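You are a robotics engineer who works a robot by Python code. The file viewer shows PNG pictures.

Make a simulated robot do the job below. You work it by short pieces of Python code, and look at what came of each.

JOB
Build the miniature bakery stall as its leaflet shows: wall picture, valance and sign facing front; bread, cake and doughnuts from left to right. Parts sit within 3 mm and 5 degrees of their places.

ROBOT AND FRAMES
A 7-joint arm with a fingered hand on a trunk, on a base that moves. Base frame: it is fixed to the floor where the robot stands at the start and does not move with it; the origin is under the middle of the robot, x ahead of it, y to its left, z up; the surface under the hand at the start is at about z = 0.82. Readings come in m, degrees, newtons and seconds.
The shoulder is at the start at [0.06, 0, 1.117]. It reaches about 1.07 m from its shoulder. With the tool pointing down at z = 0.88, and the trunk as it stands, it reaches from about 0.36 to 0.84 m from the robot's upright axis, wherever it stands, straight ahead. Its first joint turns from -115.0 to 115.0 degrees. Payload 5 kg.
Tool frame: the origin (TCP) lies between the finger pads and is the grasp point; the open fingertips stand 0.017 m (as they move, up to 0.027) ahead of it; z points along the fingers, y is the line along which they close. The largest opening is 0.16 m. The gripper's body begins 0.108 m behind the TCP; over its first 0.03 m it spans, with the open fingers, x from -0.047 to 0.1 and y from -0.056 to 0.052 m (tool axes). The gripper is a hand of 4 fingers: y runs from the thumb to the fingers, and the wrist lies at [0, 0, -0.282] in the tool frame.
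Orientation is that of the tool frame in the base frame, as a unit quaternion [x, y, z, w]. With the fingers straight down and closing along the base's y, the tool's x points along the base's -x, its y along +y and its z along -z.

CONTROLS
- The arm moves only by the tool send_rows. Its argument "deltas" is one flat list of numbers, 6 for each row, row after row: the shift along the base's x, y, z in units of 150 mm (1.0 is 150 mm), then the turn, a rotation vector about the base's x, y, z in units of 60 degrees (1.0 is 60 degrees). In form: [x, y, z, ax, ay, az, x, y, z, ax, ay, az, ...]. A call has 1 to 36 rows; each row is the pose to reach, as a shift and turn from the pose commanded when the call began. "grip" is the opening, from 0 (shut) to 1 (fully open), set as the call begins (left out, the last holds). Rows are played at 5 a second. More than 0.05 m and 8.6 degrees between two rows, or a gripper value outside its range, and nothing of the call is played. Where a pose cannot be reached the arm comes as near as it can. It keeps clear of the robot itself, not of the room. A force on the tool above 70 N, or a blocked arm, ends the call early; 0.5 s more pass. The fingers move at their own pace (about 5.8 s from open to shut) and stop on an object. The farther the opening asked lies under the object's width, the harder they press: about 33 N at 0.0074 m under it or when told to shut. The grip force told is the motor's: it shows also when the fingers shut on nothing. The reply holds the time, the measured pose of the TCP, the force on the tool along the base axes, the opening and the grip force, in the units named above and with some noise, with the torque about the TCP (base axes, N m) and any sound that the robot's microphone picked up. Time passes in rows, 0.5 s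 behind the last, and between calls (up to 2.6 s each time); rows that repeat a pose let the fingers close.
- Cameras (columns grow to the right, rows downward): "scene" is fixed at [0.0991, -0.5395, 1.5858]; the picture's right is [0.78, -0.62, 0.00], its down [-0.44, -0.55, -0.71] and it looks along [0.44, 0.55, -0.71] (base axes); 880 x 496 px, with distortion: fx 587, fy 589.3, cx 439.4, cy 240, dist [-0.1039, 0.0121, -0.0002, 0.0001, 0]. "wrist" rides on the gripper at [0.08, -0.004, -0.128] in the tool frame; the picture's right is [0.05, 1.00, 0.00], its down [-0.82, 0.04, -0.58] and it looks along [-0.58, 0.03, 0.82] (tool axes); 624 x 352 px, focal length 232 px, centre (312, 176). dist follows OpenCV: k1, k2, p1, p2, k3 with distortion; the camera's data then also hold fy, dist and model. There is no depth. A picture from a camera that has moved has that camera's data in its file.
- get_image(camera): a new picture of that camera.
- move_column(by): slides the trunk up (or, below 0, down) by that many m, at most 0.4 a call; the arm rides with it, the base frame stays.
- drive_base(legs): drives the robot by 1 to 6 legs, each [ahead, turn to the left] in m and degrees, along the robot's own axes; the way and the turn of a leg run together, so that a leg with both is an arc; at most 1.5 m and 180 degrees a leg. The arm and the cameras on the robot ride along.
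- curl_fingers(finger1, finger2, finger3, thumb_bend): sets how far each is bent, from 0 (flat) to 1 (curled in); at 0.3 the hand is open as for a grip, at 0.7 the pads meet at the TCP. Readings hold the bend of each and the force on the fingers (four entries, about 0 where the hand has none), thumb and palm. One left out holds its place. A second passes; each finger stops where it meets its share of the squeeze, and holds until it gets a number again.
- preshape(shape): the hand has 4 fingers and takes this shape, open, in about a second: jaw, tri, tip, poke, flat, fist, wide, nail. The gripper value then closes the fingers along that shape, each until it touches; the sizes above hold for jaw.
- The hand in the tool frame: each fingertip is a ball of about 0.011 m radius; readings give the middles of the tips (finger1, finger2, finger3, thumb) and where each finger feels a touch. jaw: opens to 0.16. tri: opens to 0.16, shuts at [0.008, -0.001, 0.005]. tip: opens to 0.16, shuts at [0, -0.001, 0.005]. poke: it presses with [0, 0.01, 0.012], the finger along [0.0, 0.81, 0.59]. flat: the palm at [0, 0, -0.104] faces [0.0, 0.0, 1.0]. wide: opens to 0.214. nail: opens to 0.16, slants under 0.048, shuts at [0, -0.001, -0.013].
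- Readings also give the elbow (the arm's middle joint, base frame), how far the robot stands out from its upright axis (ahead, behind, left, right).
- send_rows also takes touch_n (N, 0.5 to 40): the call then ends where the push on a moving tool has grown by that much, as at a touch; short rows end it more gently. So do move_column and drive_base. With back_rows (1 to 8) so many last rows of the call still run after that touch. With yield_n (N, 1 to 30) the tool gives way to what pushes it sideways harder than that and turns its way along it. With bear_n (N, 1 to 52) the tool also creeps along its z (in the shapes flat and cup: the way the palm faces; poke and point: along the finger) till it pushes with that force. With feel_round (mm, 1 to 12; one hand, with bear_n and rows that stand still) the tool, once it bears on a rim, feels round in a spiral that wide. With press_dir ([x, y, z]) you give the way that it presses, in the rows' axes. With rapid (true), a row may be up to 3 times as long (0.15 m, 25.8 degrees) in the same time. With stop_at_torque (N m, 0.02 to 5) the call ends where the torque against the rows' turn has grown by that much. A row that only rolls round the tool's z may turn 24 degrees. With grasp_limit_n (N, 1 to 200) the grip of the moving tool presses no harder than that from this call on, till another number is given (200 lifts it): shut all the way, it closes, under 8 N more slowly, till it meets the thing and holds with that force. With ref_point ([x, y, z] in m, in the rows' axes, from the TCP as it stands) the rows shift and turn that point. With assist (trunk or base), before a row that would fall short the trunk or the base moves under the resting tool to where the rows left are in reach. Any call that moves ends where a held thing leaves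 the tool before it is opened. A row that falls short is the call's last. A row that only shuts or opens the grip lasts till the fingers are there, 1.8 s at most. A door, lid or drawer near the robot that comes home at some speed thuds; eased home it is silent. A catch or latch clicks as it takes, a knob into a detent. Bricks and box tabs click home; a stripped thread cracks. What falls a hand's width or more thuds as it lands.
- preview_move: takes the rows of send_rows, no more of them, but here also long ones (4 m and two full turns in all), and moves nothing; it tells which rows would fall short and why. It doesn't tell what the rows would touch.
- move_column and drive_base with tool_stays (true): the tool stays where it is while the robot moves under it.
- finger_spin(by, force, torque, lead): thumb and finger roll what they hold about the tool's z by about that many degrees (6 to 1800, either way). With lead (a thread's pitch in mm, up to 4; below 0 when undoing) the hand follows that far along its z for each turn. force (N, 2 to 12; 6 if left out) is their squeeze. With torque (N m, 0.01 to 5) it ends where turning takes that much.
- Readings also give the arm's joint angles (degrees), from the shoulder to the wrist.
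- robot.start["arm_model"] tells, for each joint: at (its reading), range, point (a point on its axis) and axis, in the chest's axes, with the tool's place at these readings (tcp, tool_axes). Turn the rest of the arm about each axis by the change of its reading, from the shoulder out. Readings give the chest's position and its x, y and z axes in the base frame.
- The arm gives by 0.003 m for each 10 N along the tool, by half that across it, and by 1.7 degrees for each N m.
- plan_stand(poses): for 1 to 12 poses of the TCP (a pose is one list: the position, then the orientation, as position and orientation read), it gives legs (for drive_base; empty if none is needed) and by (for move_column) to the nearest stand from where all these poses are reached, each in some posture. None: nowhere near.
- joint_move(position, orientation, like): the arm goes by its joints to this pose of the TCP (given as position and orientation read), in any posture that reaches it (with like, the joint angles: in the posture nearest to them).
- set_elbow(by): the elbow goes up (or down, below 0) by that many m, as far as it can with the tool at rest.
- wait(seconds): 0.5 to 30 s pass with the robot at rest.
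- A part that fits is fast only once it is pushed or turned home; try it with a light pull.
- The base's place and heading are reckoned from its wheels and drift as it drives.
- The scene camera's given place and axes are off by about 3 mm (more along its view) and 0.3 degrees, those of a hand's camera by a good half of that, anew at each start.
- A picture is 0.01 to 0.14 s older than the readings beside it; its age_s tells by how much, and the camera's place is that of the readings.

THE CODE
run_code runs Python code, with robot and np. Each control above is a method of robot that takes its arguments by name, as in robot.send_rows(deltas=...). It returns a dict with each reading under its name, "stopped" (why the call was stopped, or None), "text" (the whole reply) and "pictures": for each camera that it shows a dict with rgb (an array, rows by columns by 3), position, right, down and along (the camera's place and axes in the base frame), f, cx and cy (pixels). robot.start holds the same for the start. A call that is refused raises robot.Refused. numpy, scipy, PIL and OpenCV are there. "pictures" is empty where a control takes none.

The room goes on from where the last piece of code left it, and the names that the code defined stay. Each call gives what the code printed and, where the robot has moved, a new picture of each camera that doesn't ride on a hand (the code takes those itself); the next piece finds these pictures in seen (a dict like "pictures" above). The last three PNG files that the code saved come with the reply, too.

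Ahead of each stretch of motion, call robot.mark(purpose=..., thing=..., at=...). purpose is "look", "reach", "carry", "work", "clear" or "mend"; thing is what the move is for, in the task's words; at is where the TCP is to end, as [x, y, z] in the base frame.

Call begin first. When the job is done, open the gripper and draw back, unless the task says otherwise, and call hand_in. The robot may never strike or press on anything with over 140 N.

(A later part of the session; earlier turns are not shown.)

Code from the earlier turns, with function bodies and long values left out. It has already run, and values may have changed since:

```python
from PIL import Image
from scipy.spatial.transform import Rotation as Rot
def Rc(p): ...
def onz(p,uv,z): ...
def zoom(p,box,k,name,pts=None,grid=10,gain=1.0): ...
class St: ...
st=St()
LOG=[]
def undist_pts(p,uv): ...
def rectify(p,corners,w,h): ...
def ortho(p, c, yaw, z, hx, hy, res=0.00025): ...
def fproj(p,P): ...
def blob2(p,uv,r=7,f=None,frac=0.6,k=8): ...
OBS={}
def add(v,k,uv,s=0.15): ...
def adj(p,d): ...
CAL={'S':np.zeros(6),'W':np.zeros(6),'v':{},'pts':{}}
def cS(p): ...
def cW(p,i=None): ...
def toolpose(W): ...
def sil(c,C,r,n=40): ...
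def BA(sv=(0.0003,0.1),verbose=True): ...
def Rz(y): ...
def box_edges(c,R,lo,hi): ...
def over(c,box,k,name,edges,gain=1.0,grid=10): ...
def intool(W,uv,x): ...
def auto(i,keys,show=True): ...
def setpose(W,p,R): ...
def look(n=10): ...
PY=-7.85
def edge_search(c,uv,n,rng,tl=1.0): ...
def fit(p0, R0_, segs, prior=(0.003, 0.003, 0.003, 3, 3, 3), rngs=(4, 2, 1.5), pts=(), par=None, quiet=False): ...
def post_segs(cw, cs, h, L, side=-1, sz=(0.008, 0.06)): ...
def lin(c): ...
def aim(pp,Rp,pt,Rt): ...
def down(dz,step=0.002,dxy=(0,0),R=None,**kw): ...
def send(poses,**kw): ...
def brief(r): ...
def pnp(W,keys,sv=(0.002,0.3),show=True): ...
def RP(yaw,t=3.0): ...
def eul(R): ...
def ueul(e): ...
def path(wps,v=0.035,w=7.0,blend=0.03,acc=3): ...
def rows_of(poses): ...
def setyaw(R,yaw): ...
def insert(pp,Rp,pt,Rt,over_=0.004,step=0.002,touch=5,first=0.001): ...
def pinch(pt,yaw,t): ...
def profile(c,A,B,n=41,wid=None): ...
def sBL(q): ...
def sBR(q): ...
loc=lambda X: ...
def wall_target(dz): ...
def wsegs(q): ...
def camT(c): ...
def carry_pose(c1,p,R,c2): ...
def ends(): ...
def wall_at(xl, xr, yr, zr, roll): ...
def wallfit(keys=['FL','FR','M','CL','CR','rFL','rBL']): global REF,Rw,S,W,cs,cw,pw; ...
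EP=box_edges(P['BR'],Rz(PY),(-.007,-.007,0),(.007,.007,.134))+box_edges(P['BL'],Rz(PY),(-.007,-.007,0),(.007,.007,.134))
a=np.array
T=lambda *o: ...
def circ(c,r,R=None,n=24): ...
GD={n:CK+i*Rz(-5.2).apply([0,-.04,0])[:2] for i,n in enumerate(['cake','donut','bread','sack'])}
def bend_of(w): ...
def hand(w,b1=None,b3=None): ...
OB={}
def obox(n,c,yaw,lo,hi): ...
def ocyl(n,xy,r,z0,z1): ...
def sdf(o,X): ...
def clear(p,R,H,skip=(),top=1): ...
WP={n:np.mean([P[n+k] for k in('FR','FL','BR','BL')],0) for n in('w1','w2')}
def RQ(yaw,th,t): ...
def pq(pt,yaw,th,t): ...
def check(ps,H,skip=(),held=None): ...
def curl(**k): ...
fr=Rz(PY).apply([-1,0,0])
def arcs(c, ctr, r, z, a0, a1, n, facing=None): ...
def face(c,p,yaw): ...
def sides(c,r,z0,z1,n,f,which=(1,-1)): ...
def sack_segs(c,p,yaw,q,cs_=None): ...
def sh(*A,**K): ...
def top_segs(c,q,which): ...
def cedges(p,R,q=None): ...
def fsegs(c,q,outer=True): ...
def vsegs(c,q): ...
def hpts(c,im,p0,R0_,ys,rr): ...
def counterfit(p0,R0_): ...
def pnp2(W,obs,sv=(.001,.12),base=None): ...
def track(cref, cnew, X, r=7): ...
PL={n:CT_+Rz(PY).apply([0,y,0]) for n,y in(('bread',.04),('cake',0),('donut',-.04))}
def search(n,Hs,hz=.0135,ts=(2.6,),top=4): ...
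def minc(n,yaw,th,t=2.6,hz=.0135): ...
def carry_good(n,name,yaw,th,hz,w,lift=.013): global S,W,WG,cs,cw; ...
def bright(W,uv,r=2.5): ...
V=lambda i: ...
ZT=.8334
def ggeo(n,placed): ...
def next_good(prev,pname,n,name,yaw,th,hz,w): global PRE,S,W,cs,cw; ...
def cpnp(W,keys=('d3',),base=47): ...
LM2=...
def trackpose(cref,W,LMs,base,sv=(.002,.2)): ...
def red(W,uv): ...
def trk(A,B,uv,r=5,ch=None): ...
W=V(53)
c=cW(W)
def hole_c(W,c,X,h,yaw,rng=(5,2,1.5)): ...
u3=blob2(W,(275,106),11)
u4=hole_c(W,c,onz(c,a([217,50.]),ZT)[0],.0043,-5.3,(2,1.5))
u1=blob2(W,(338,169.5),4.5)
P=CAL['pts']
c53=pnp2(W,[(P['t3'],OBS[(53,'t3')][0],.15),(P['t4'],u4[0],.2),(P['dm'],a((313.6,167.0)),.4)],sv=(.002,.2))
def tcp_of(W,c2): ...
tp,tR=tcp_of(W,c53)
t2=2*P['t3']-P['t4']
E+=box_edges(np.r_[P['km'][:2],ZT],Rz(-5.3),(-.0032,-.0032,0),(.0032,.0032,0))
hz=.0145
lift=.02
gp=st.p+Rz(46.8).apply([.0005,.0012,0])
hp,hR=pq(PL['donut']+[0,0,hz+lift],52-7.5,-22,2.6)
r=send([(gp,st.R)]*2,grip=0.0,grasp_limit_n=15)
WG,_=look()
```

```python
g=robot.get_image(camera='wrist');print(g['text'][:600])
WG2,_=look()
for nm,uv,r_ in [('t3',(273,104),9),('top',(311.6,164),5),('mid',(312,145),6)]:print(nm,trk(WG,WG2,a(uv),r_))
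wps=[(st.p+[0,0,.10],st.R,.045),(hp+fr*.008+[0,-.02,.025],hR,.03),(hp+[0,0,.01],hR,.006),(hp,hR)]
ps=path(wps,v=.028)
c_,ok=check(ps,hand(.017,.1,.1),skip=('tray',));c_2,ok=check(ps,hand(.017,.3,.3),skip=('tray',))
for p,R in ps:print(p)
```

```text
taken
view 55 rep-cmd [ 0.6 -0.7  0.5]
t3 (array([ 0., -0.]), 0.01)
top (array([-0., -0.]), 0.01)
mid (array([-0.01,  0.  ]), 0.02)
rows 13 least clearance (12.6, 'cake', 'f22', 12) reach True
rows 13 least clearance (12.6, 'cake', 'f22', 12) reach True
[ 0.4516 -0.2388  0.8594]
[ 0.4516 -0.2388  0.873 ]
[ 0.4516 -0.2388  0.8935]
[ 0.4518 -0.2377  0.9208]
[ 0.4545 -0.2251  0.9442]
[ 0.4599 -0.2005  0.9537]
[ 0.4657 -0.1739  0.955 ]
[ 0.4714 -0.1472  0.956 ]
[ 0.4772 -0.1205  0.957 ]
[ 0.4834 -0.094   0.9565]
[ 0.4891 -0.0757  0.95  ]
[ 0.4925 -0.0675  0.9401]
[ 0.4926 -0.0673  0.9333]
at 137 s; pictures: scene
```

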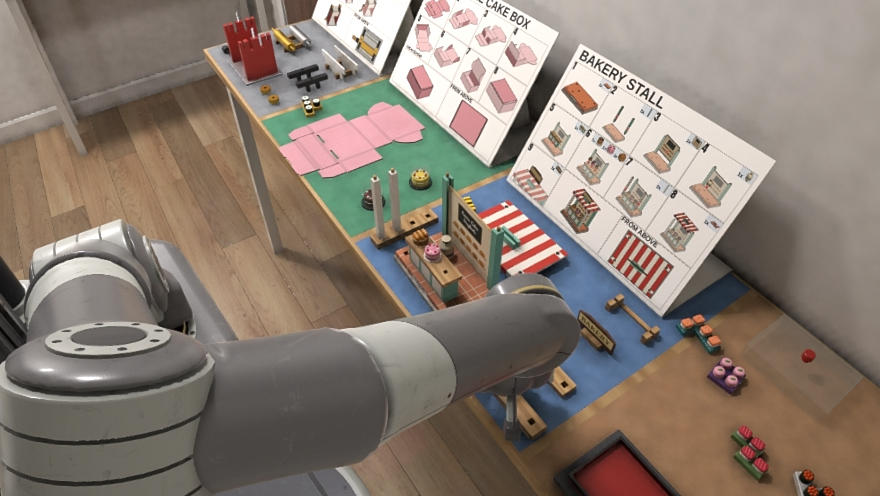

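```python
r=send([(st.p,st.R)],grip=0.0)
assert r['finger forces'][1]>8
WG,_=look()
for nm,uv,r_ in [('t3',(273,104),9),('top',(311.6,164),5),('mid',(312,145),6)]:print(nm,trk(WG2,WG,a(uv),r_))
robot.mark(purpose='carry',thing='doughnuts',at=list(hp-[0,0,lift]))
r=send(ps+[ps[-1]]);print(r['fingertips'])
W,S=look();cw=cW(W);cs=cS(S)
for nm,uv,r_ in [('top',(311.6,164),5),('mid',(312,145),6)]:print(nm,trk(WG,W,a(uv),r_))
E=[]
for k in('d3','FR'):E+=box_edges(P[k],Rz(PY),(-.0032,-.0032,0),(.0032,.0032,0))
over(cw,(0,0,624,352),2,'a.png',E+EP,gain=1.3,grid=50)
Image.fromarray(np.hstack([zoom(V(53),(280,100,345,185),8,None,gain=1.6),zoom(WG,(280,100,345,185),8,None,gain=1.6),over(cw,(280,100,345,185),8,None,E,gain=1.6)])).save('b.png')
```

```text
t 137.7 stop None cmd [ 0.4516 -0.2388  0.8525] pos [0.4523, -0.2387, 0.8524] zyx [ 49.3 -12.9  18. ] F [0.1, -0.1, 0.2] T [0.0, 0.0, 0.02] w 0.0183 [0.1, 13.4, 0.0, 0.1, 13.3, 0.0]
   > mean force: [-0.31, 0.18, 0.08]
   > touch: [-, [0.0006, 0.0103, 0.0056], -, [-0.0007, -0.0108, 0.0036]]
view 56 rep-cmd [ 0.5 -0.7  0.2]
t3 (array([-0.12,  0.27]), 0.09)
top (array([-0.2,  1. ]), 0.16)
mid (array([-0.18,  0.95]), 0.25)
t 140.7 stop None cmd [ 0.4926 -0.0673  0.9333] pos [0.4916, -0.0657, 0.934] zyx [ 47.  -13.7  17.8] F [0.4, 0.4, -0.2] T [0.02, -0.02, -0.01] w 0.0182 [0.0, 13.3, 0.1, 0.1, 13.3, 0.0]
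   > touch: [-, [0.0014, 0.0112, 0.0049], -, [-0.0012, -0.0108, 0.0041]]
[[0.0301, 0.1081, -0.0007], [0.0005, 0.018, 0.0059], [-0.0297, 0.0945, 0.0045], [0.0004, -0.0213, 0.0044]]
view 57 rep-cmd [-1.5  1.4  0.5]
top (array([ 0.14, -0.08]), 0.16)
mid (array([-0.33, -0.12]), 0.11)
at 141 s; pictures: scene, a.png, b.png
```

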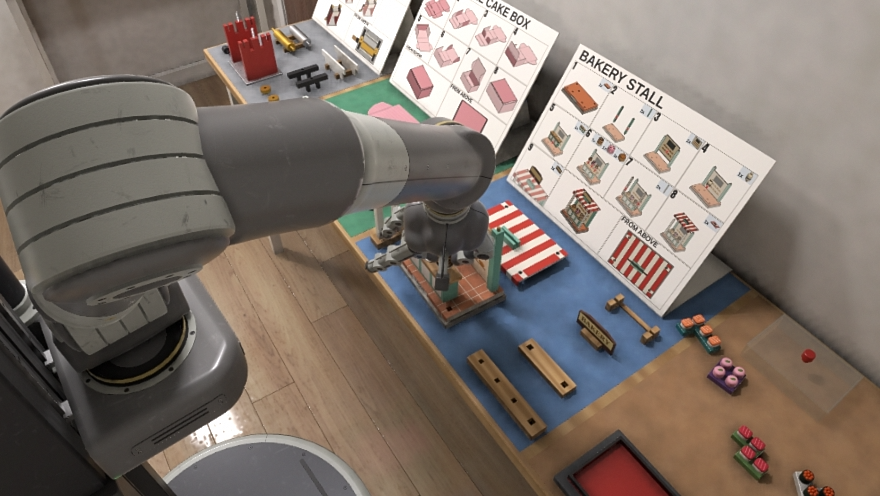

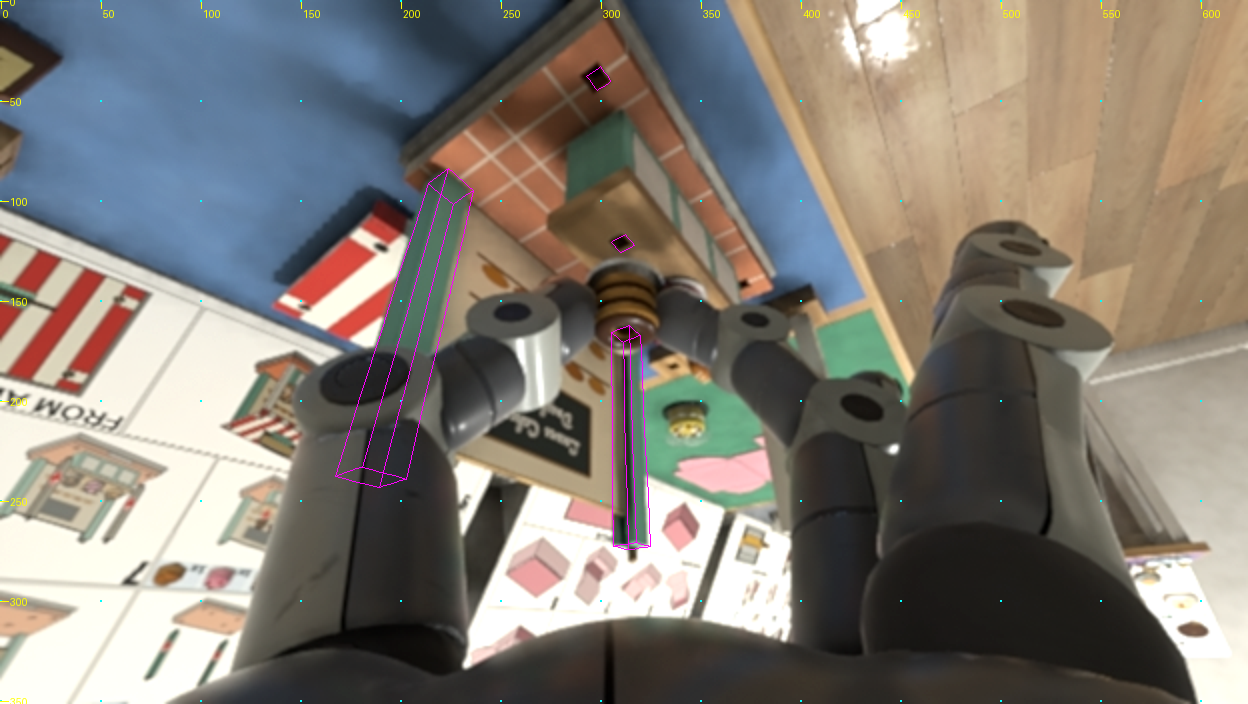

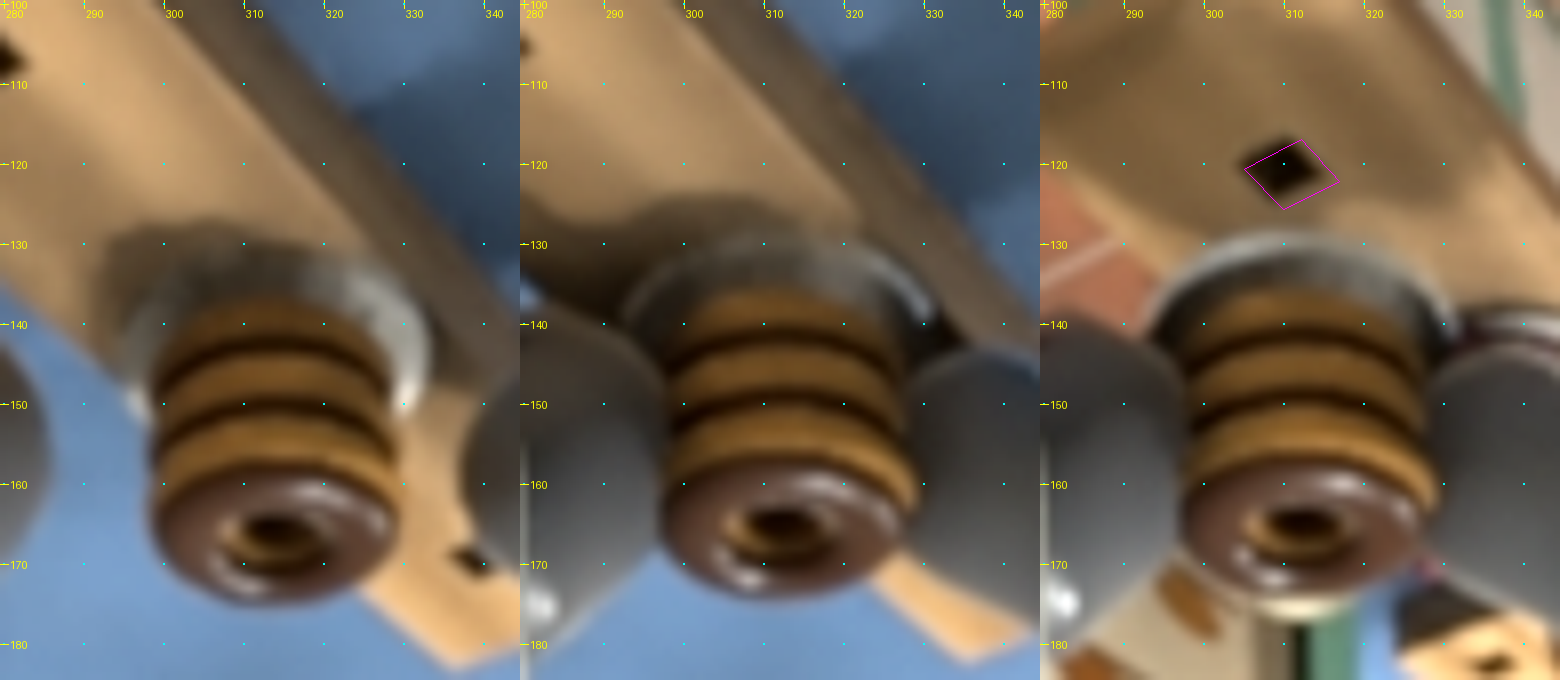

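```python
c53=cW(V(53),53)
c56=trackpose(c53,V(56),[P['t3'],P['t4'],P['hL'],P['hR'],P['FR'],onz(c53,a([336,181.]),ZT)[0]],53)
auto(57,('d3','FR','FL','rFR','rBR'))
BA(verbose=False);P=CAL['pts']
c57=pnp2(V(57),[(P[k],*OBS[(57,k)]) for k in('d3','FR','FL','rFR','rBR')],sv=(.002,.2))
print('tcp-cmd',(tcp_of(V(57),c57)[0]-st.p)*1e3)
tl=(P['km'][:2]+P['t3'][:2])/2;print(tl,P['dm'])
peg=np.r_[(P['dm'][:2]*2+tl)/3,ZT-.0055]
q,Rq=carry_pose(c56,peg,Rz(-5.4),c57);print((q-P['d3'])*1e3,Rq.as_euler('zyx',degrees=True))
# plate rim fit in the hand
def arc(c,z,r,t0,t1,n,yaw):
    t=np.radians(np.linspace(t0,t1,n+1)+yaw);X=np.c_[r*np.cos(t),r*np.sin(t),0*t+z]/a([np.cos((t[1]-t[0])/2)]*2+[1]);return [(c,X[i],X[i+1],1) for i in range(n)]
E=circ(q+[0,0,.0055+.0015],.0138)+circ(q+[0,0,.0055+.018],.0105)+box_edges(P['d3'],Rz(-7.5),(-.0032,-.0032,0),(.0032,.0032,0))
E0=circ(peg+[0,0,.0055+.0015],.0138)+circ(peg+[0,0,.0055+.018],.0105)
Image.fromarray(np.hstack([over(c53,(280,100,345,185),9,None,E0,gain=1.8),over(c57,(280,100,345,185),9,None,E,gain=1.8)])).save('b.png')
```

```text
pnp [-0.38  1.08  0.11] [-0.14 -0.1  -0.03] res [0.32 0.13 6.76 0.11 0.21 0.08]
tcp-cmd [ 0.33 -0.44  0.15]
57 d3 [309.6 120.7] [-1.48 -0.75]
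57 FR [296.9  39.3] [-2.07  0.34]
57 FL [370.8 141.8] [-0.52 -0.96]
57 rFR [190.2 123.3] [-0.69 -0.07]
57 rBR [152.  153.1] [-0.27  0.17]
cost 125.0585734678869 n 290
S [ 2.65  0.82 -4.72] [ 0.01 -0.11 -0.07] +- [1.3  1.2  0.77] [0.07 0.07 0.06]
W [-0.2  -0.5  -0.16] [ 0.06 -0.16  0.12] +- [0.22 0.29 0.33] [0.06 0.05 0.05]
pnp [ 0.98  0.15 -0.59] [ 0.11  0.06 -0.29] res [0.08 0.46 0.39 0.18 0.17]
tcp-cmd [-0.7858  0.3792  0.7027]
[ 0.453  -0.2377] [ 0.4528 -0.238   0.8542]
[-0.9741  0.3814 15.2262] [-7.8772 -0.1371  0.3444]
at 141 s; pictures: b.png
```

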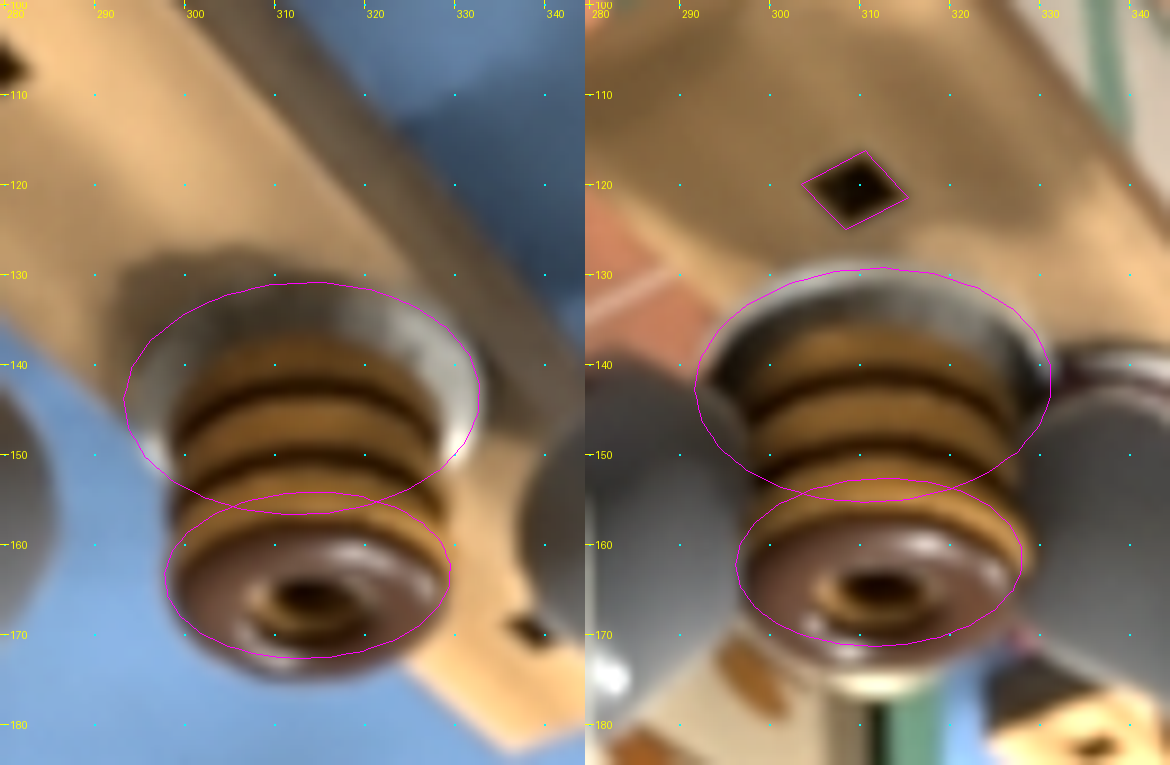

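```python
c53=cW(V(53),53)
c56=trackpose(c53,V(56),[P['t3'],P['t4'],P['hR'],P['FR'],onz(c53,a([336,181.]),ZT)[0]],53)
q,Rq=carry_pose(c56,peg,Rz(-5.4),c57);o=q-P['d3'];print(o*1e3)
p=st.p.copy();tgt=p-o+[-.0009,0,.0018]
r=send([(np.r_[tgt[:2],z],st.R) for z in np.linspace(p[2],tgt[2],5)[1:]])
W,S=look()
LM3=[P['FR'],P['FL'],P['rFR'],P['rBR'],LM2[5],LM2[6],LM2[7],LM2[8],LM2[4],P['k4']]
cw=trackpose(c57,W,LM3,57);q,Rq=carry_pose(c56,peg,Rz(-5.4),cw);o=q-P['d3'];print(o*1e3,Rq.as_euler('zyx',degrees=True))
for nm,uv,r_ in [('top',(311.6,164),5),('mid',(312,145),6)]:print(nm,trk(WG,W,a(uv),r_))
```

```text
pnp [-0.3   0.81  0.12] [-0.04 -0.06  0.01] res [0.35 0.17 0.04 0.1  0.09]
tcp-cmd [ 0.45 -0.48  0.15]
[-1.1036  0.326  15.1777]
t 141.9 stop None cmd [ 0.4928 -0.0676  0.9199] pos [0.4915, -0.0672, 0.9196] zyx [ 47.  -13.7  17.8] F [0.3, 0.1, 0.2] T [0.06, 0.0, 0.01] w 0.0182 [0.0, 13.4, 0.0, 0.1, 13.3, 0.0]
   > touch: [-, [0.0015, 0.0112, 0.0052], -, [-0.0008, -0.0116, 0.0046]]
view 58 rep-cmd [ 0.6 -0.7 -0.6]
pnp [-0.56 -0.59  0.47] [ 0.01  0.03 -0.08] res [0.08 0.33 0.17 0.19 1.93 0.25 0.03 0.14 0.38 0.17]
tcp-cmd [-0.1   0.1  -0.24]
[-0.2349 -0.2688  0.8536] [-7.8729  0.0442  0.3153]
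top (array([ 0.15, -0.09]), 0.18)
mid (array([-0.26, -0.09]), 0.11)
at 142 s; pictures: scene
```

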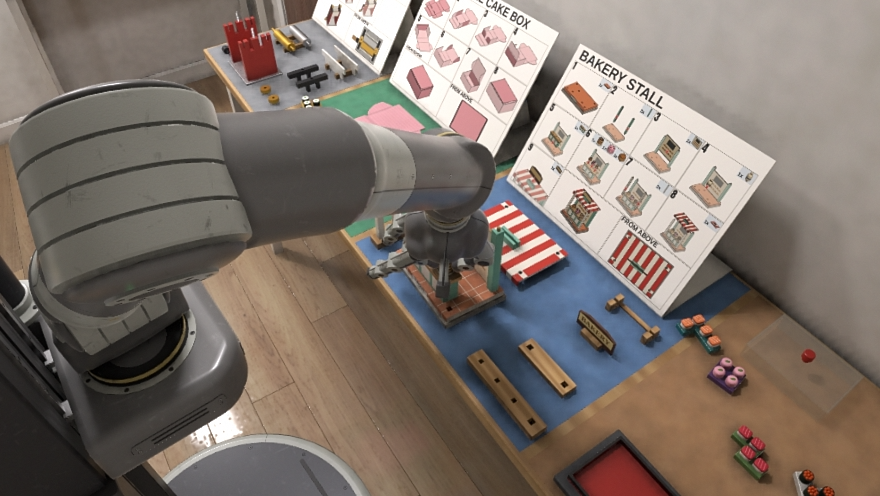

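```python
p=st.p.copy();t_=p[:2]+[.0002,.00025]
r=send([(np.r_[t_,z],st.R) for z in (.9196,.918,.916,.914,.912,.9105)],touch_n=3)
W,S=look()
cw=trackpose(c57,W,LM3,57);q,Rq=carry_pose(c56,peg,Rz(-5.4),cw);o=q-P['d3'];print(o*1e3,Rq.as_euler('zyx',degrees=True))
for nm,uv,r_ in [('top',(311.6,164),5),('mid',(312,145),6)]:print(nm,trk(WG,W,a(uv),r_))
E=circ(P['d3']+[0,0,.0015],.0138)+circ(P['d3']+[0,0,.018],.0105)
over(cw,(260,90,365,200),6,'a.png',E,gain=1.6)
```

```text
t 143.6 stop stopped in row 6: the force on the tool changed by as much as was aske cmd [ 0.493  -0.0673  0.9156] pos [0.4942, -0.0664, 0.916] zyx [ 47.  -13.7  17.7] F [-0.8, -0.1, 0.8] T [-0.02, -0.03, -0.01] w 0.0182 [0.0, 13.5, 0.0, 0.1, 14.7, 0.0]
   > touch: [-, [0.0014, 0.0108, 0.005], -, [-0.0002, -0.0127, 0.0058]]
view 59 rep-cmd [-0.9 -0.9 -0.7]
pnp [-0.49 -0.34  0.5 ] [0.1  0.21 0.08] res [0.11 4.62 0.13 0.13 1.52 0.34 0.06 0.11 0.84 0.81]
tcp-cmd [0.4  0.04 0.13]
[ 0.5706 -0.122  -3.1113] [-7.9348 -0.1816  0.2264]
top (array([ 0.26, -0.07]), 0.18)
mid (array([-0.21, -0.04]), 0.09)
at 144 s; pictures: scene, a.png
```

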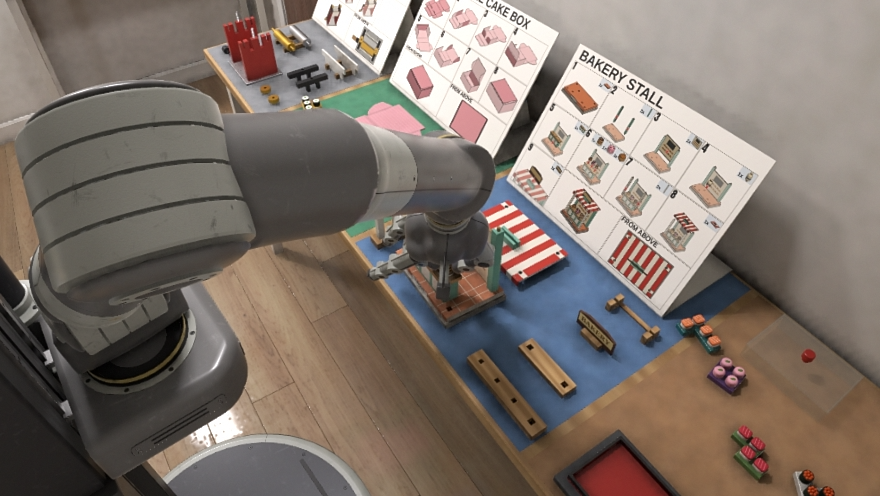

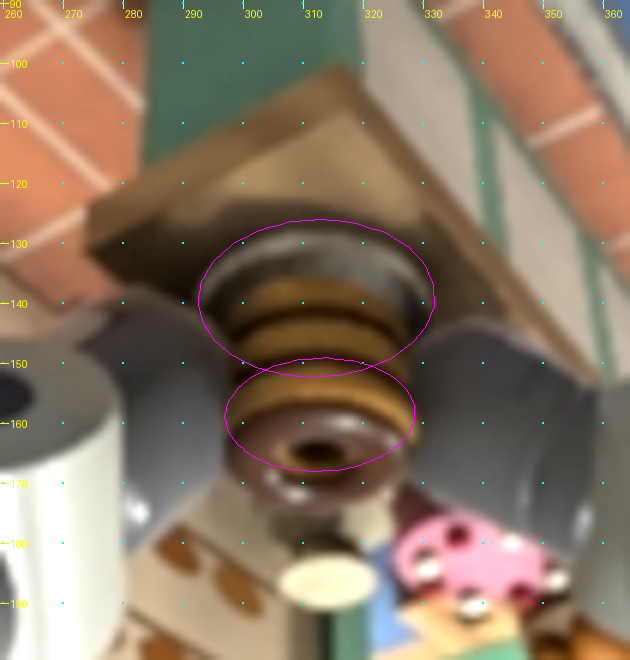

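```python
p=st.p.copy();t_=p[:2]+[-.0006,.0001]
r=send([(np.r_[t_,z],st.R) for z in (.9154,.914,.9125,.911,.910)],touch_n=3)
W,S=look()
cw=trackpose(c57,W,LM3,57);q,Rq=carry_pose(c56,peg,Rz(-5.4),cw);o=q-P['d3'];print(o*1e3,Rq.as_euler('zyx',degrees=True))
for nm,uv,r_ in [('top',(311.6,164),5),('mid',(312,145),6)]:print(nm,trk(WG,W,a(uv),r_))
over(cw,(260,90,365,200),6,'a.png',E,gain=1.6)
```

```text
t 144.7 stop stopped in row 3: the force on the tool changed by as much as was aske cmd [ 0.4924 -0.0672  0.9154] pos [0.492, -0.066, 0.9169] zyx [ 47.  -13.7  17.7] F [0.3, 0.1, 1.3] T [0.0, -0.01, 0.01] w 0.0181 [0.1, 13.6, 0.0, 0.0, 14.7, 0.0]
   > touch: [-, [0.0006, 0.0113, 0.0054], -, [0.0004, -0.0122, 0.005]]
view 60 rep-cmd [-0.2 -0.1  0.8]
pnp [-0.91  0.   -0.28] [0.02 0.09 0.03] res [0.16 4.24 0.19 0.26 1.54 0.14 0.15 0.28 0.31 0.79]
tcp-cmd [ 0.09 -0.47  0.67]
[-0.3962 -0.5243 -2.7419] [-7.8588 -0.0542  0.2399]
top (array([ 0.27, -0.2 ]), 0.2)
mid (array([-0.02, -0.27]), 0.17)
at 145 s; pictures: scene, a.png
```

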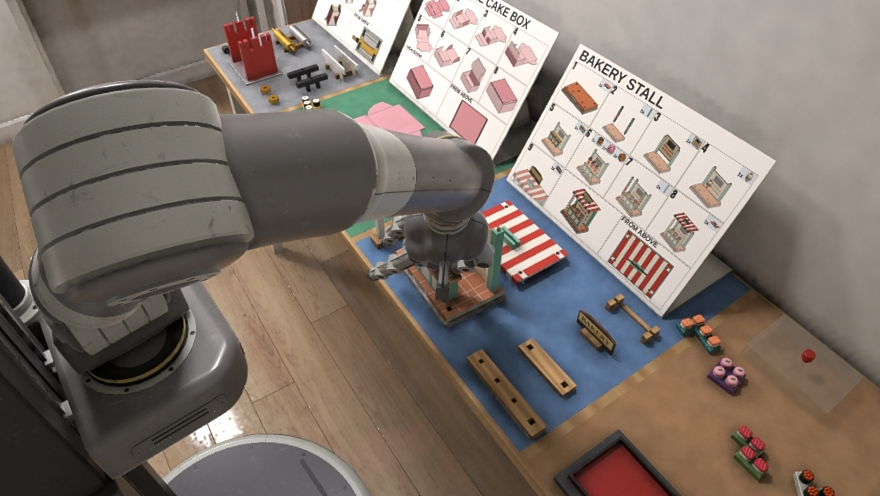

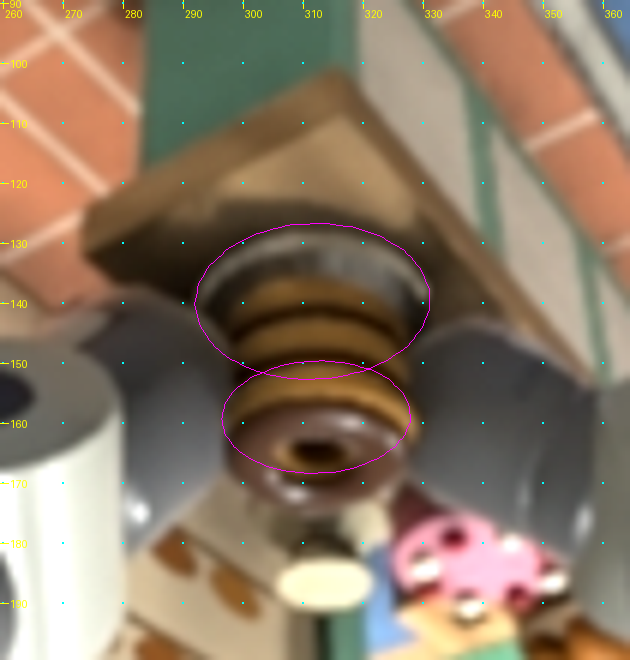

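```python
robot.mark(purpose='clear',thing='doughnuts',at=list(st.p+[0,0,.04]))
r=send([(st.p,st.R)]*2,grip=.026/.16);print(r['fingertips'])
W,S=look()
cw=trackpose(c57,W,LM3,57);q,Rq=carry_pose(c56,peg,Rz(-5.4),cw);o=q-P['d3'];print(o*1e3)
Image.fromarray(np.hstack([over(c53,(260,90,365,200),6,None,E0,gain=1.8),over(cw,(260,90,365,200),6,None,E,gain=1.8)])).save('a.png')
over(cS(S),(410,235,490,310),9,'b.png',E,gain=1.5)
```

```text
t 146.2 stop None cmd [ 0.4924 -0.0672  0.9154] pos [0.4919, -0.0661, 0.9169] zyx [ 47.  -13.7  17.8] F [0.3, -0.8, -0.4] T [-0.01, 0.01, -0.02] w 0.0252 [0.0, 0.0, 0.0, 0.0, 0.1, 0.0]
   > mean force: [0.07, -0.1, 0.3]
[[0.0298, 0.1179, -0.0078], [0.0006, 0.0232, 0.0064], [-0.03, 0.123, -0.0134], [-0.0003, -0.0261, 0.0039]]
view 61 rep-cmd [-0.1 -0.3  0.8]
pnp [-1.05 -0.2  -0.21] [ 0.03  0.07 -0.1 ] res [0.31 0.99 0.3  0.48 1.53 0.24 0.12 0.1  0.26 1.04]
tcp-cmd [ 0.12 -0.55  0.48]
[-0.4007 -0.5692 -2.9339]
at 146 s; pictures: scene, a.png, b.png
```

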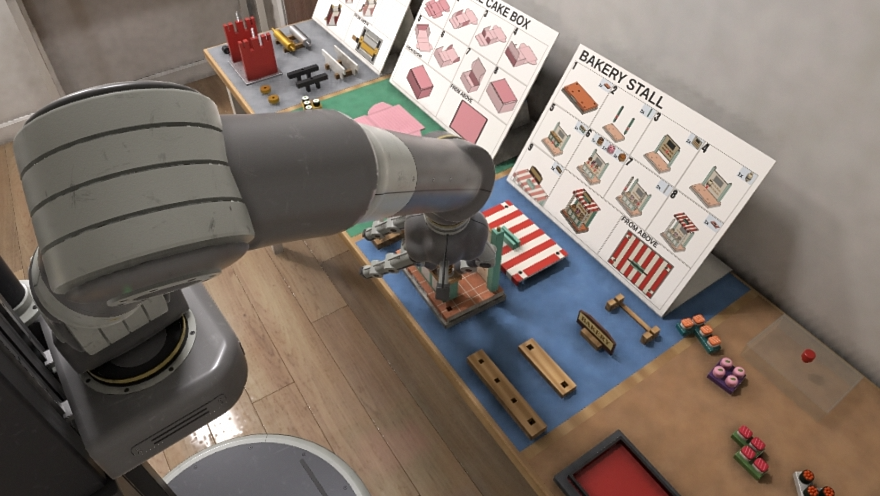

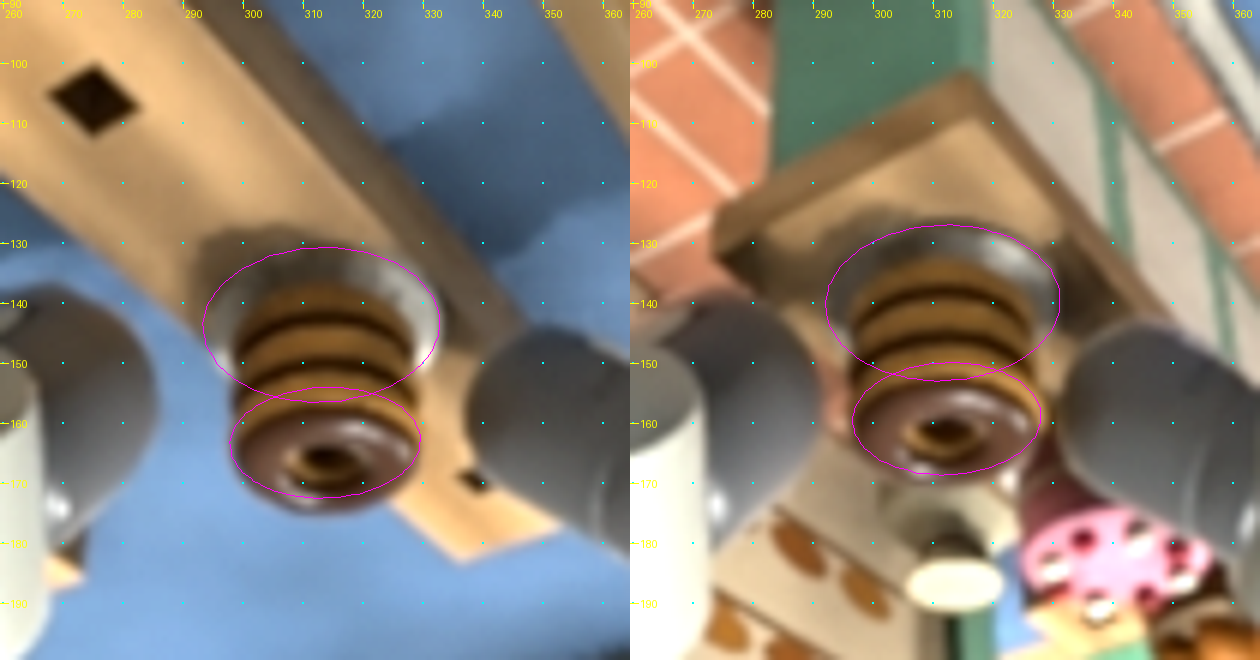

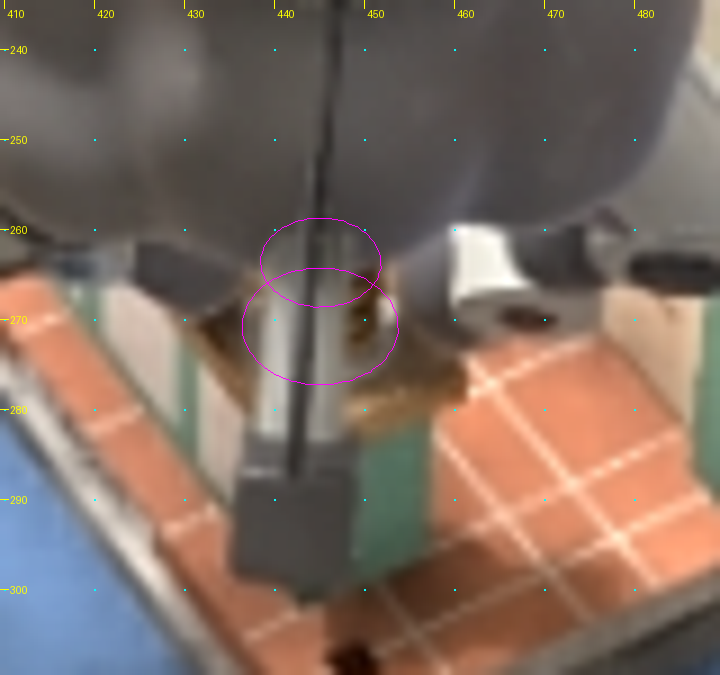

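```python
ggeo('donut',True)
for k in('w1','w2'):print(k,WP[k],np.mean([P[k+s] for s in('FL','FR','BL','BR')],0))
w1=np.mean([P['w1'+s] for s in('FL','FR','BL','BR')],0);w2=np.mean([P['w2'+s] for s in('FL','FR','BL','BR')],0)
gp,gR=pinch(np.r_[w1[:2],.940],-5.2,4.2)
wps=[(st.p+[0,0,.035],st.R,.02),((.475,.0,1.005),ueul([15,-8,3.5]),.04),(gp+[0,0,.07],gR,.03),(gp,gR)]
ps=path(wps,v=.03)
c_,ok=check(ps,hand(.035,.03,.03),skip=('counter','donut'));print([clear(p,R,hand(.035,.03,.03),top=1) for p,R in ps]);assert ok and c_>4
robot.mark(purpose='reach',thing='white front post',at=list(gp))
r=send(ps,grip=.22)
W,S=look();cw=cW(W);cs=cS(S)
EW=box_edges(w1,Rz(-5.2),(-.006,-.006,-.134),(.006,.006,0))+box_edges(w2,Rz(-5.2),(-.006,-.006,-.134),(.006,.006,0))
over(cw,(0,0,624,352),2,'a.png',EW,gain=1.2,grid=50);over(cw,(260,40,365,230),6,'b.png',EW,gain=1.2)
E=[]
for k in('d1','d2','d3'):E+=circ(P[k]+[0,0,.0015],.0138)
over(cs,(395,215,475,295),9,'c.png',E,gain=1.2)
```

```text
w1 [0.4891 0.1152 0.9698] [0.4894 0.1151 0.9695]
w2 [0.5229 0.112  0.9698] [0.5231 0.112  0.9695]
rows 15 least clearance (8.4, 'cake', 'f22', 0) reach True
[[(6.6, 'donut', 'th2')], [(12.3, 'donut', 'th2')], [(17.6, 'BR', 'th1')], [(30.1, 'BR', 'th1')], [(42.4, 'w1', 'f32')], [(36.3, 'w1', 'f32')], [(38.1, 'w1', 'f32')], [(46.9, 'w1', 'f32')], [(31.9, 'w1', 'f22')], [(19.2, 'w1', 'f22')], [(19.1, 'w1', 'f22')], [(11.8, 'w1', 'th2')], [(11.5, 'w1', 'f22')], [(11.5, 'w1', 'f22')], [(11.5, 'w1', 'f22')]]
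t 149.6 stop None cmd [0.4894 0.1148 0.945 ] pos [0.4898, 0.1166, 0.9459] zyx [-5.  -0.3  4.5] F [0.4, -0.3, -0.4] T [0.02, -0.03, -0.01] w 0.0346 [0.1, 0.0, 0.1, 0.1, 0.0, 0.1]
view 62 rep-cmd [ 1.6  0.3 -0. ]
at 150 s; pictures: scene, a.png, b.png, c.png
```

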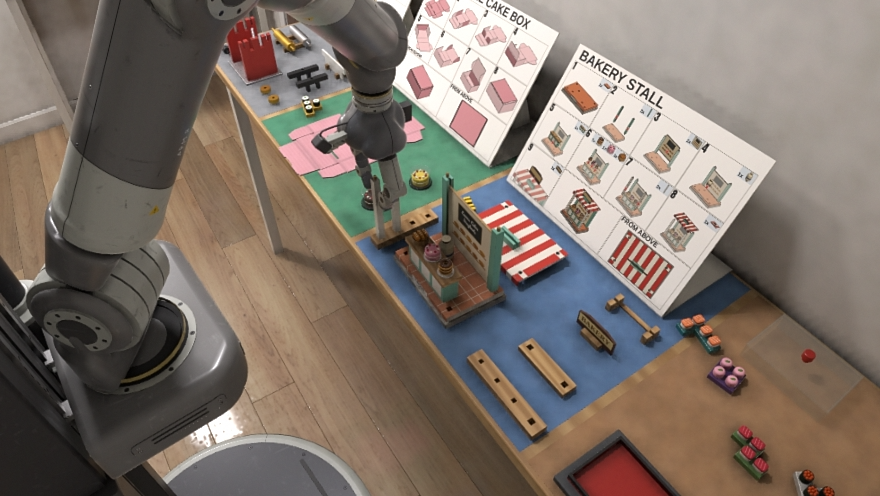

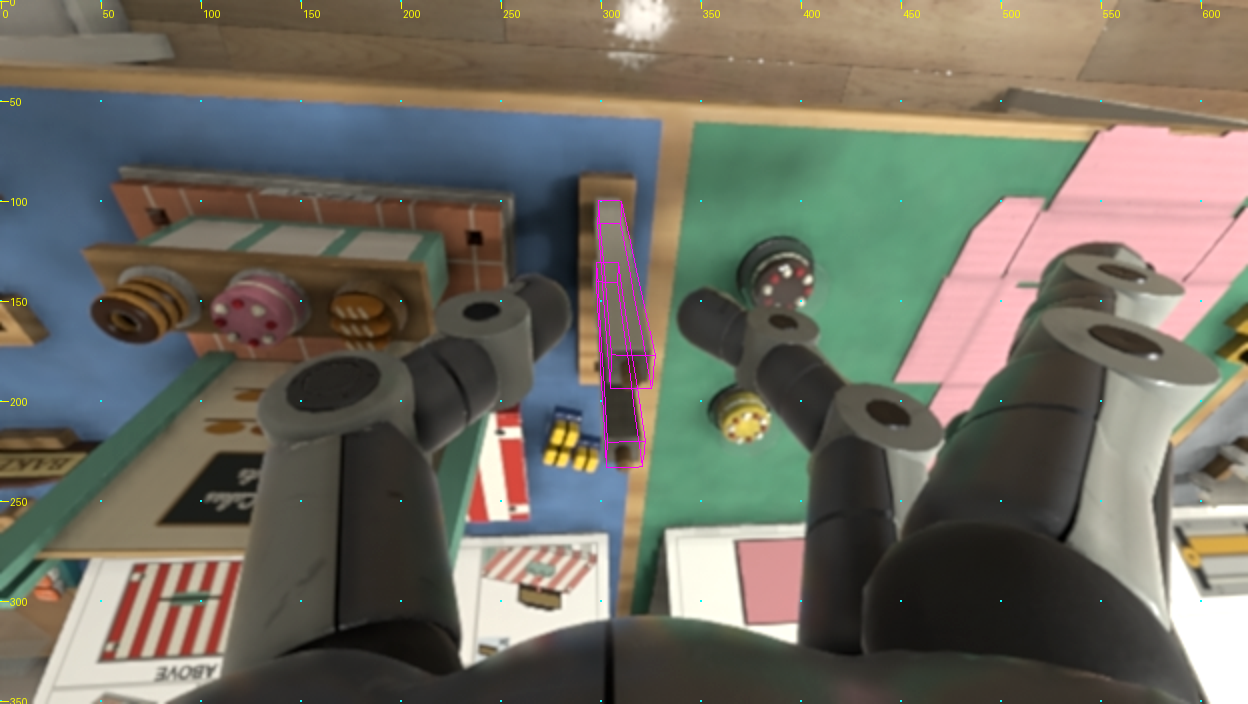

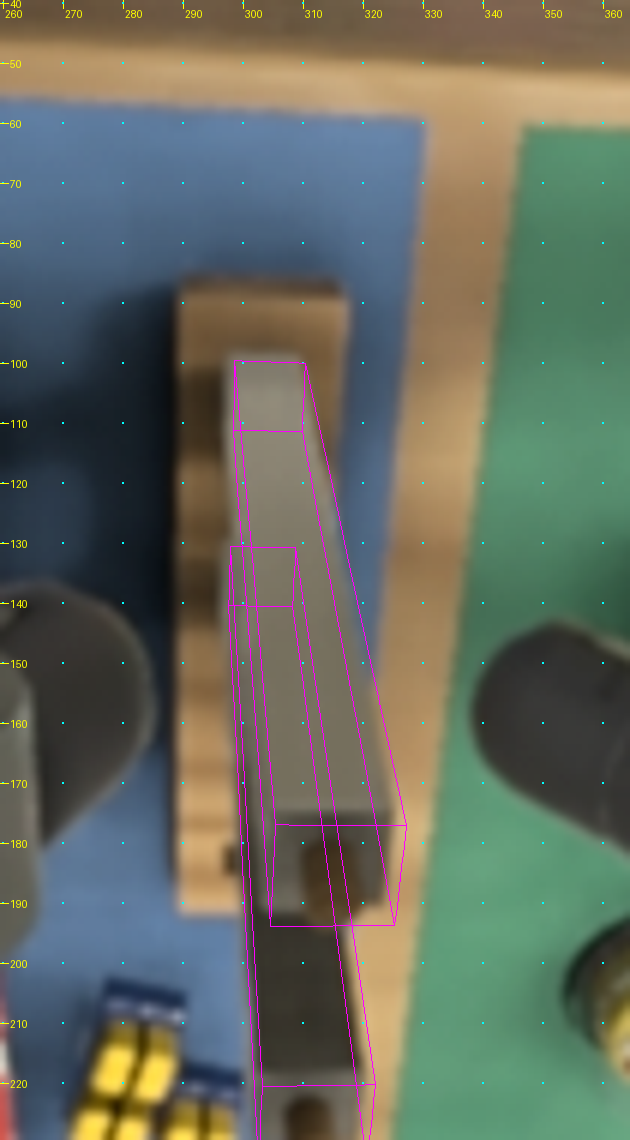

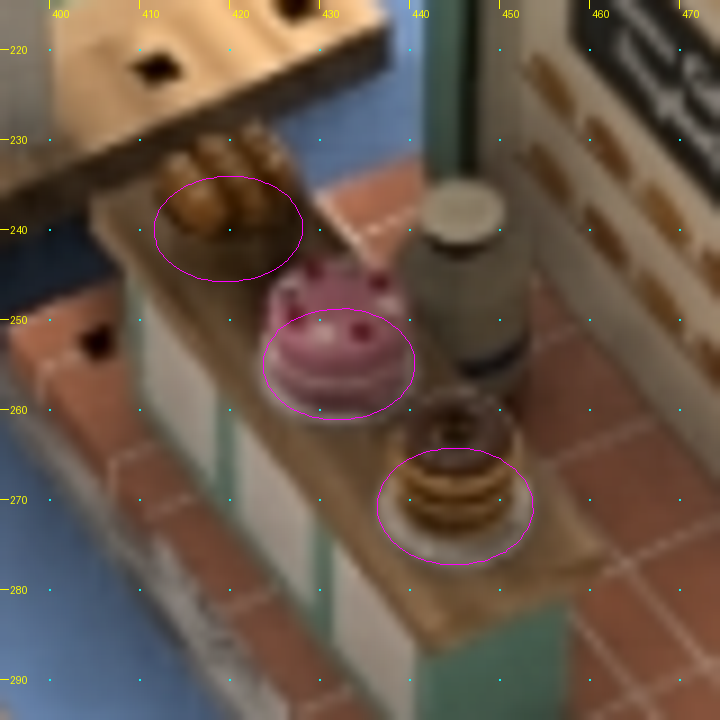

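```python
W=V(62);c62=pnp(W,('FL','FR'))
sg=lambda q:post_segs(cW(W),None,q[0],q[1])
pp,Rp=fit(w1-[0,0,.1345],Rz(-5.2),sg,prior=(.003,.003,.0005,.3,.3,1),par=[(.006,.0003),(.1345,.001)]);hW,LW=fit.par
print('post at pinch height minus pinch',(pp+Rp.apply([0,0,.940-pp[2]])-st.p-st.R.apply([0,0,.005]))*1e3)
zoom(W,(30,110,230,190),7,'a.png',gain=1.6);zoom(W,(290,165,340,245),10,'b.png',gain=2.2)
for i,(p,R,r) in enumerate(LOG[:22]):print(i,p,np.round(eul(R),1),r['gripper_width'],r['finger forces'],r['force'],bool(r['stopped']))
```

```text
pnp tcp [0.4906 0.1155 0.9467] vs cmd [1.26 0.68 1.73] [ 0.5 -0.1 -0.9] res [0.04 0.03]
fit p [0.4886 0.1137 0.8348] +- [0.25 0.16 0.52] rot xyz [-0.11  0.54 -4.82] +- [0.1  0.52 0.88] par [0.0064 0.1321]
 res [(12, -0.32, 0.39), (14, 0.19, 0.27), (4, -0.03, 0.04), (5, -0.21, 0.03), (2, 0.86, 0.06), (1, -1.16, 0.0), (4, -0.08, 0.11), (2, 0.27, 0.09)]
post at pinch height minus pinch [ 0.1432 -1.2114 -0.0048]
0 [ 0.51 -0.17  1.07] [-3.  0.  0.] 0.045 [0.1, 0.0, 0.0, 0.1, 0.0, 0.1] [0.3, 1.2, -0.2] False
1 [0.555 0.02  1.03 ] [-6.  0.  0.] 0.0485 [0.0, 0.0, 0.0, 0.1, 0.0, 0.0] [0.5, 1.1, -0.3] False
2 [0.5915 0.1065 1.005 ] [-5.2  0.   0. ] 0.0336 [0.1, 0.1, 0.0, 0.1, 0.0, 0.0] [0.1, -0.7, -0.5] False
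3 [0.5914 0.1055 0.945 ] [-5.2  0.   0. ] 0.0336 [0.0, 0.0, 0.1, 0.0, 0.0, 0.0] [0.0, -0.1, -0.1] False
4 [0.5914 0.1055 0.945 ] [-5.2  0.   0. ] 0.0097 [0.0, 18.8, 0.0, 0.1, 18.3, 0.0] [-0.3, 0.5, -0.7] False
5 [0.5808 0.0353 0.971 ] [-7.8  0.   0. ] 0.0097 [0.0, 18.2, 0.0, 0.0, 18.4, 0.0] [0.2, -0.1, -0.1] False
6 [0.5803 0.0366 0.9647] [-9.1 -0.3  1.9] 0.0097 [0.1, 18.3, 0.1, 0.0, 18.4, 0.0] [-0.5, 0.1, 0.0] False
7 [0.5811 0.0363 0.9518] [-9.1 -0.3  1.9] 0.0097 [0.0, 18.7, 0.0, 0.0, 19.0, 0.1] [-0.3, 0.3, 1.4] True
8 [0.5807 0.0371 0.9481] [-9.1 -0.3  1.9] 0.01 [0.0, 19.8, 0.0, 0.0, 20.8, 0.1] [0.4, -0.3, 9.2] False
9 [0.5807 0.0371 0.9541] [-9.1 -0.3  1.9] 0.0099 [0.0, 19.1, 0.1, 0.0, 19.4, 0.0] [-0.3, -0.4, -0.2] False
10 [0.5807 0.0371 0.9431] [-9.1 -0.3  1.9] 0.0104 [0.0, 22.7, 0.0, 0.1, 23.9, 0.1] [-0.5, -1.2, 15.5] False
11 [0.5807 0.0371 0.9501] [-9.1 -0.3  1.9] 0.0354 [0.0, 0.1, 0.0, 0.0, 0.0, 0.0] [0.2, 0.2, 0.6] False
12 [0.5565 0.1087 0.945 ] [-5.2  0.   3. ] 0.0364 [0.1, 0.0, 0.0, 0.0, 0.0, 0.0] [-0.5, -0.3, 0.4] False
13 [0.5565 0.1087 0.945 ] [-5.2  0.   3. ] 0.012 [0.0, 17.1, 0.0, 0.1, 17.2, 0.0] [0.4, 0.4, -0.6] False
14 [ 0.5606 -0.1066  0.9655] [-187.8    0.     3. ] 0.0115 [0.0, 17.3, 0.0, 0.0, 17.6, 0.0] [0.1, 0.2, 1.0] False
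15 [ 0.5607 -0.1067  0.9513] [-187.4   -0.6    3.5] 0.0115 [0.0, 18.0, 0.0, 0.0, 18.1, 0.0] [-0.7, 0.1, 2.1] True
16 [ 0.575 -0.07   1.03 ] [-172.     0.     3.5] 0.0343 [0.0, 0.0, 0.0, 0.1, 0.0, 0.0] [-0.3, 0.4, 0.0] False
17 [0.7377 0.2018 0.98  ] [-95.1   0.    5. ] 0.0318 [0.0, 0.1, 0.0, 0.1, 0.0, 0.1] [1.4, -0.1, 0.2] False
18 [0.7395 0.2035 0.905 ] [-95.3   0.    5. ] 0.0316 [0.0, 0.1, 0.1, 0.0, 0.0, 0.0] [-0.5, 0.0, 0.1] False
19 [0.7395 0.2035 0.905 ] [-95.3   0.    5. ] 0.0008 [5.6, 3.7, 5.7, 0.0, 14.8, 0.0] [0.1, 0.2, 0.2] False
20 [ 0.5713 -0.036   1.0708] [-97.7  -0.1   6.5] 0.0007 [6.0, 3.7, 6.1, 0.0, 15.5, 0.1] [-0.3, -0.2, -0.2] False
21 [ 0.5713 -0.0363  1.061 ] [-98.1  -0.3   7. ] 0.0006 [6.0, 3.7, 6.0, 0.0, 15.9, 0.0] [0.7, -0.7, 1.6] False
at 150 s; pictures: a.png, b.png
```

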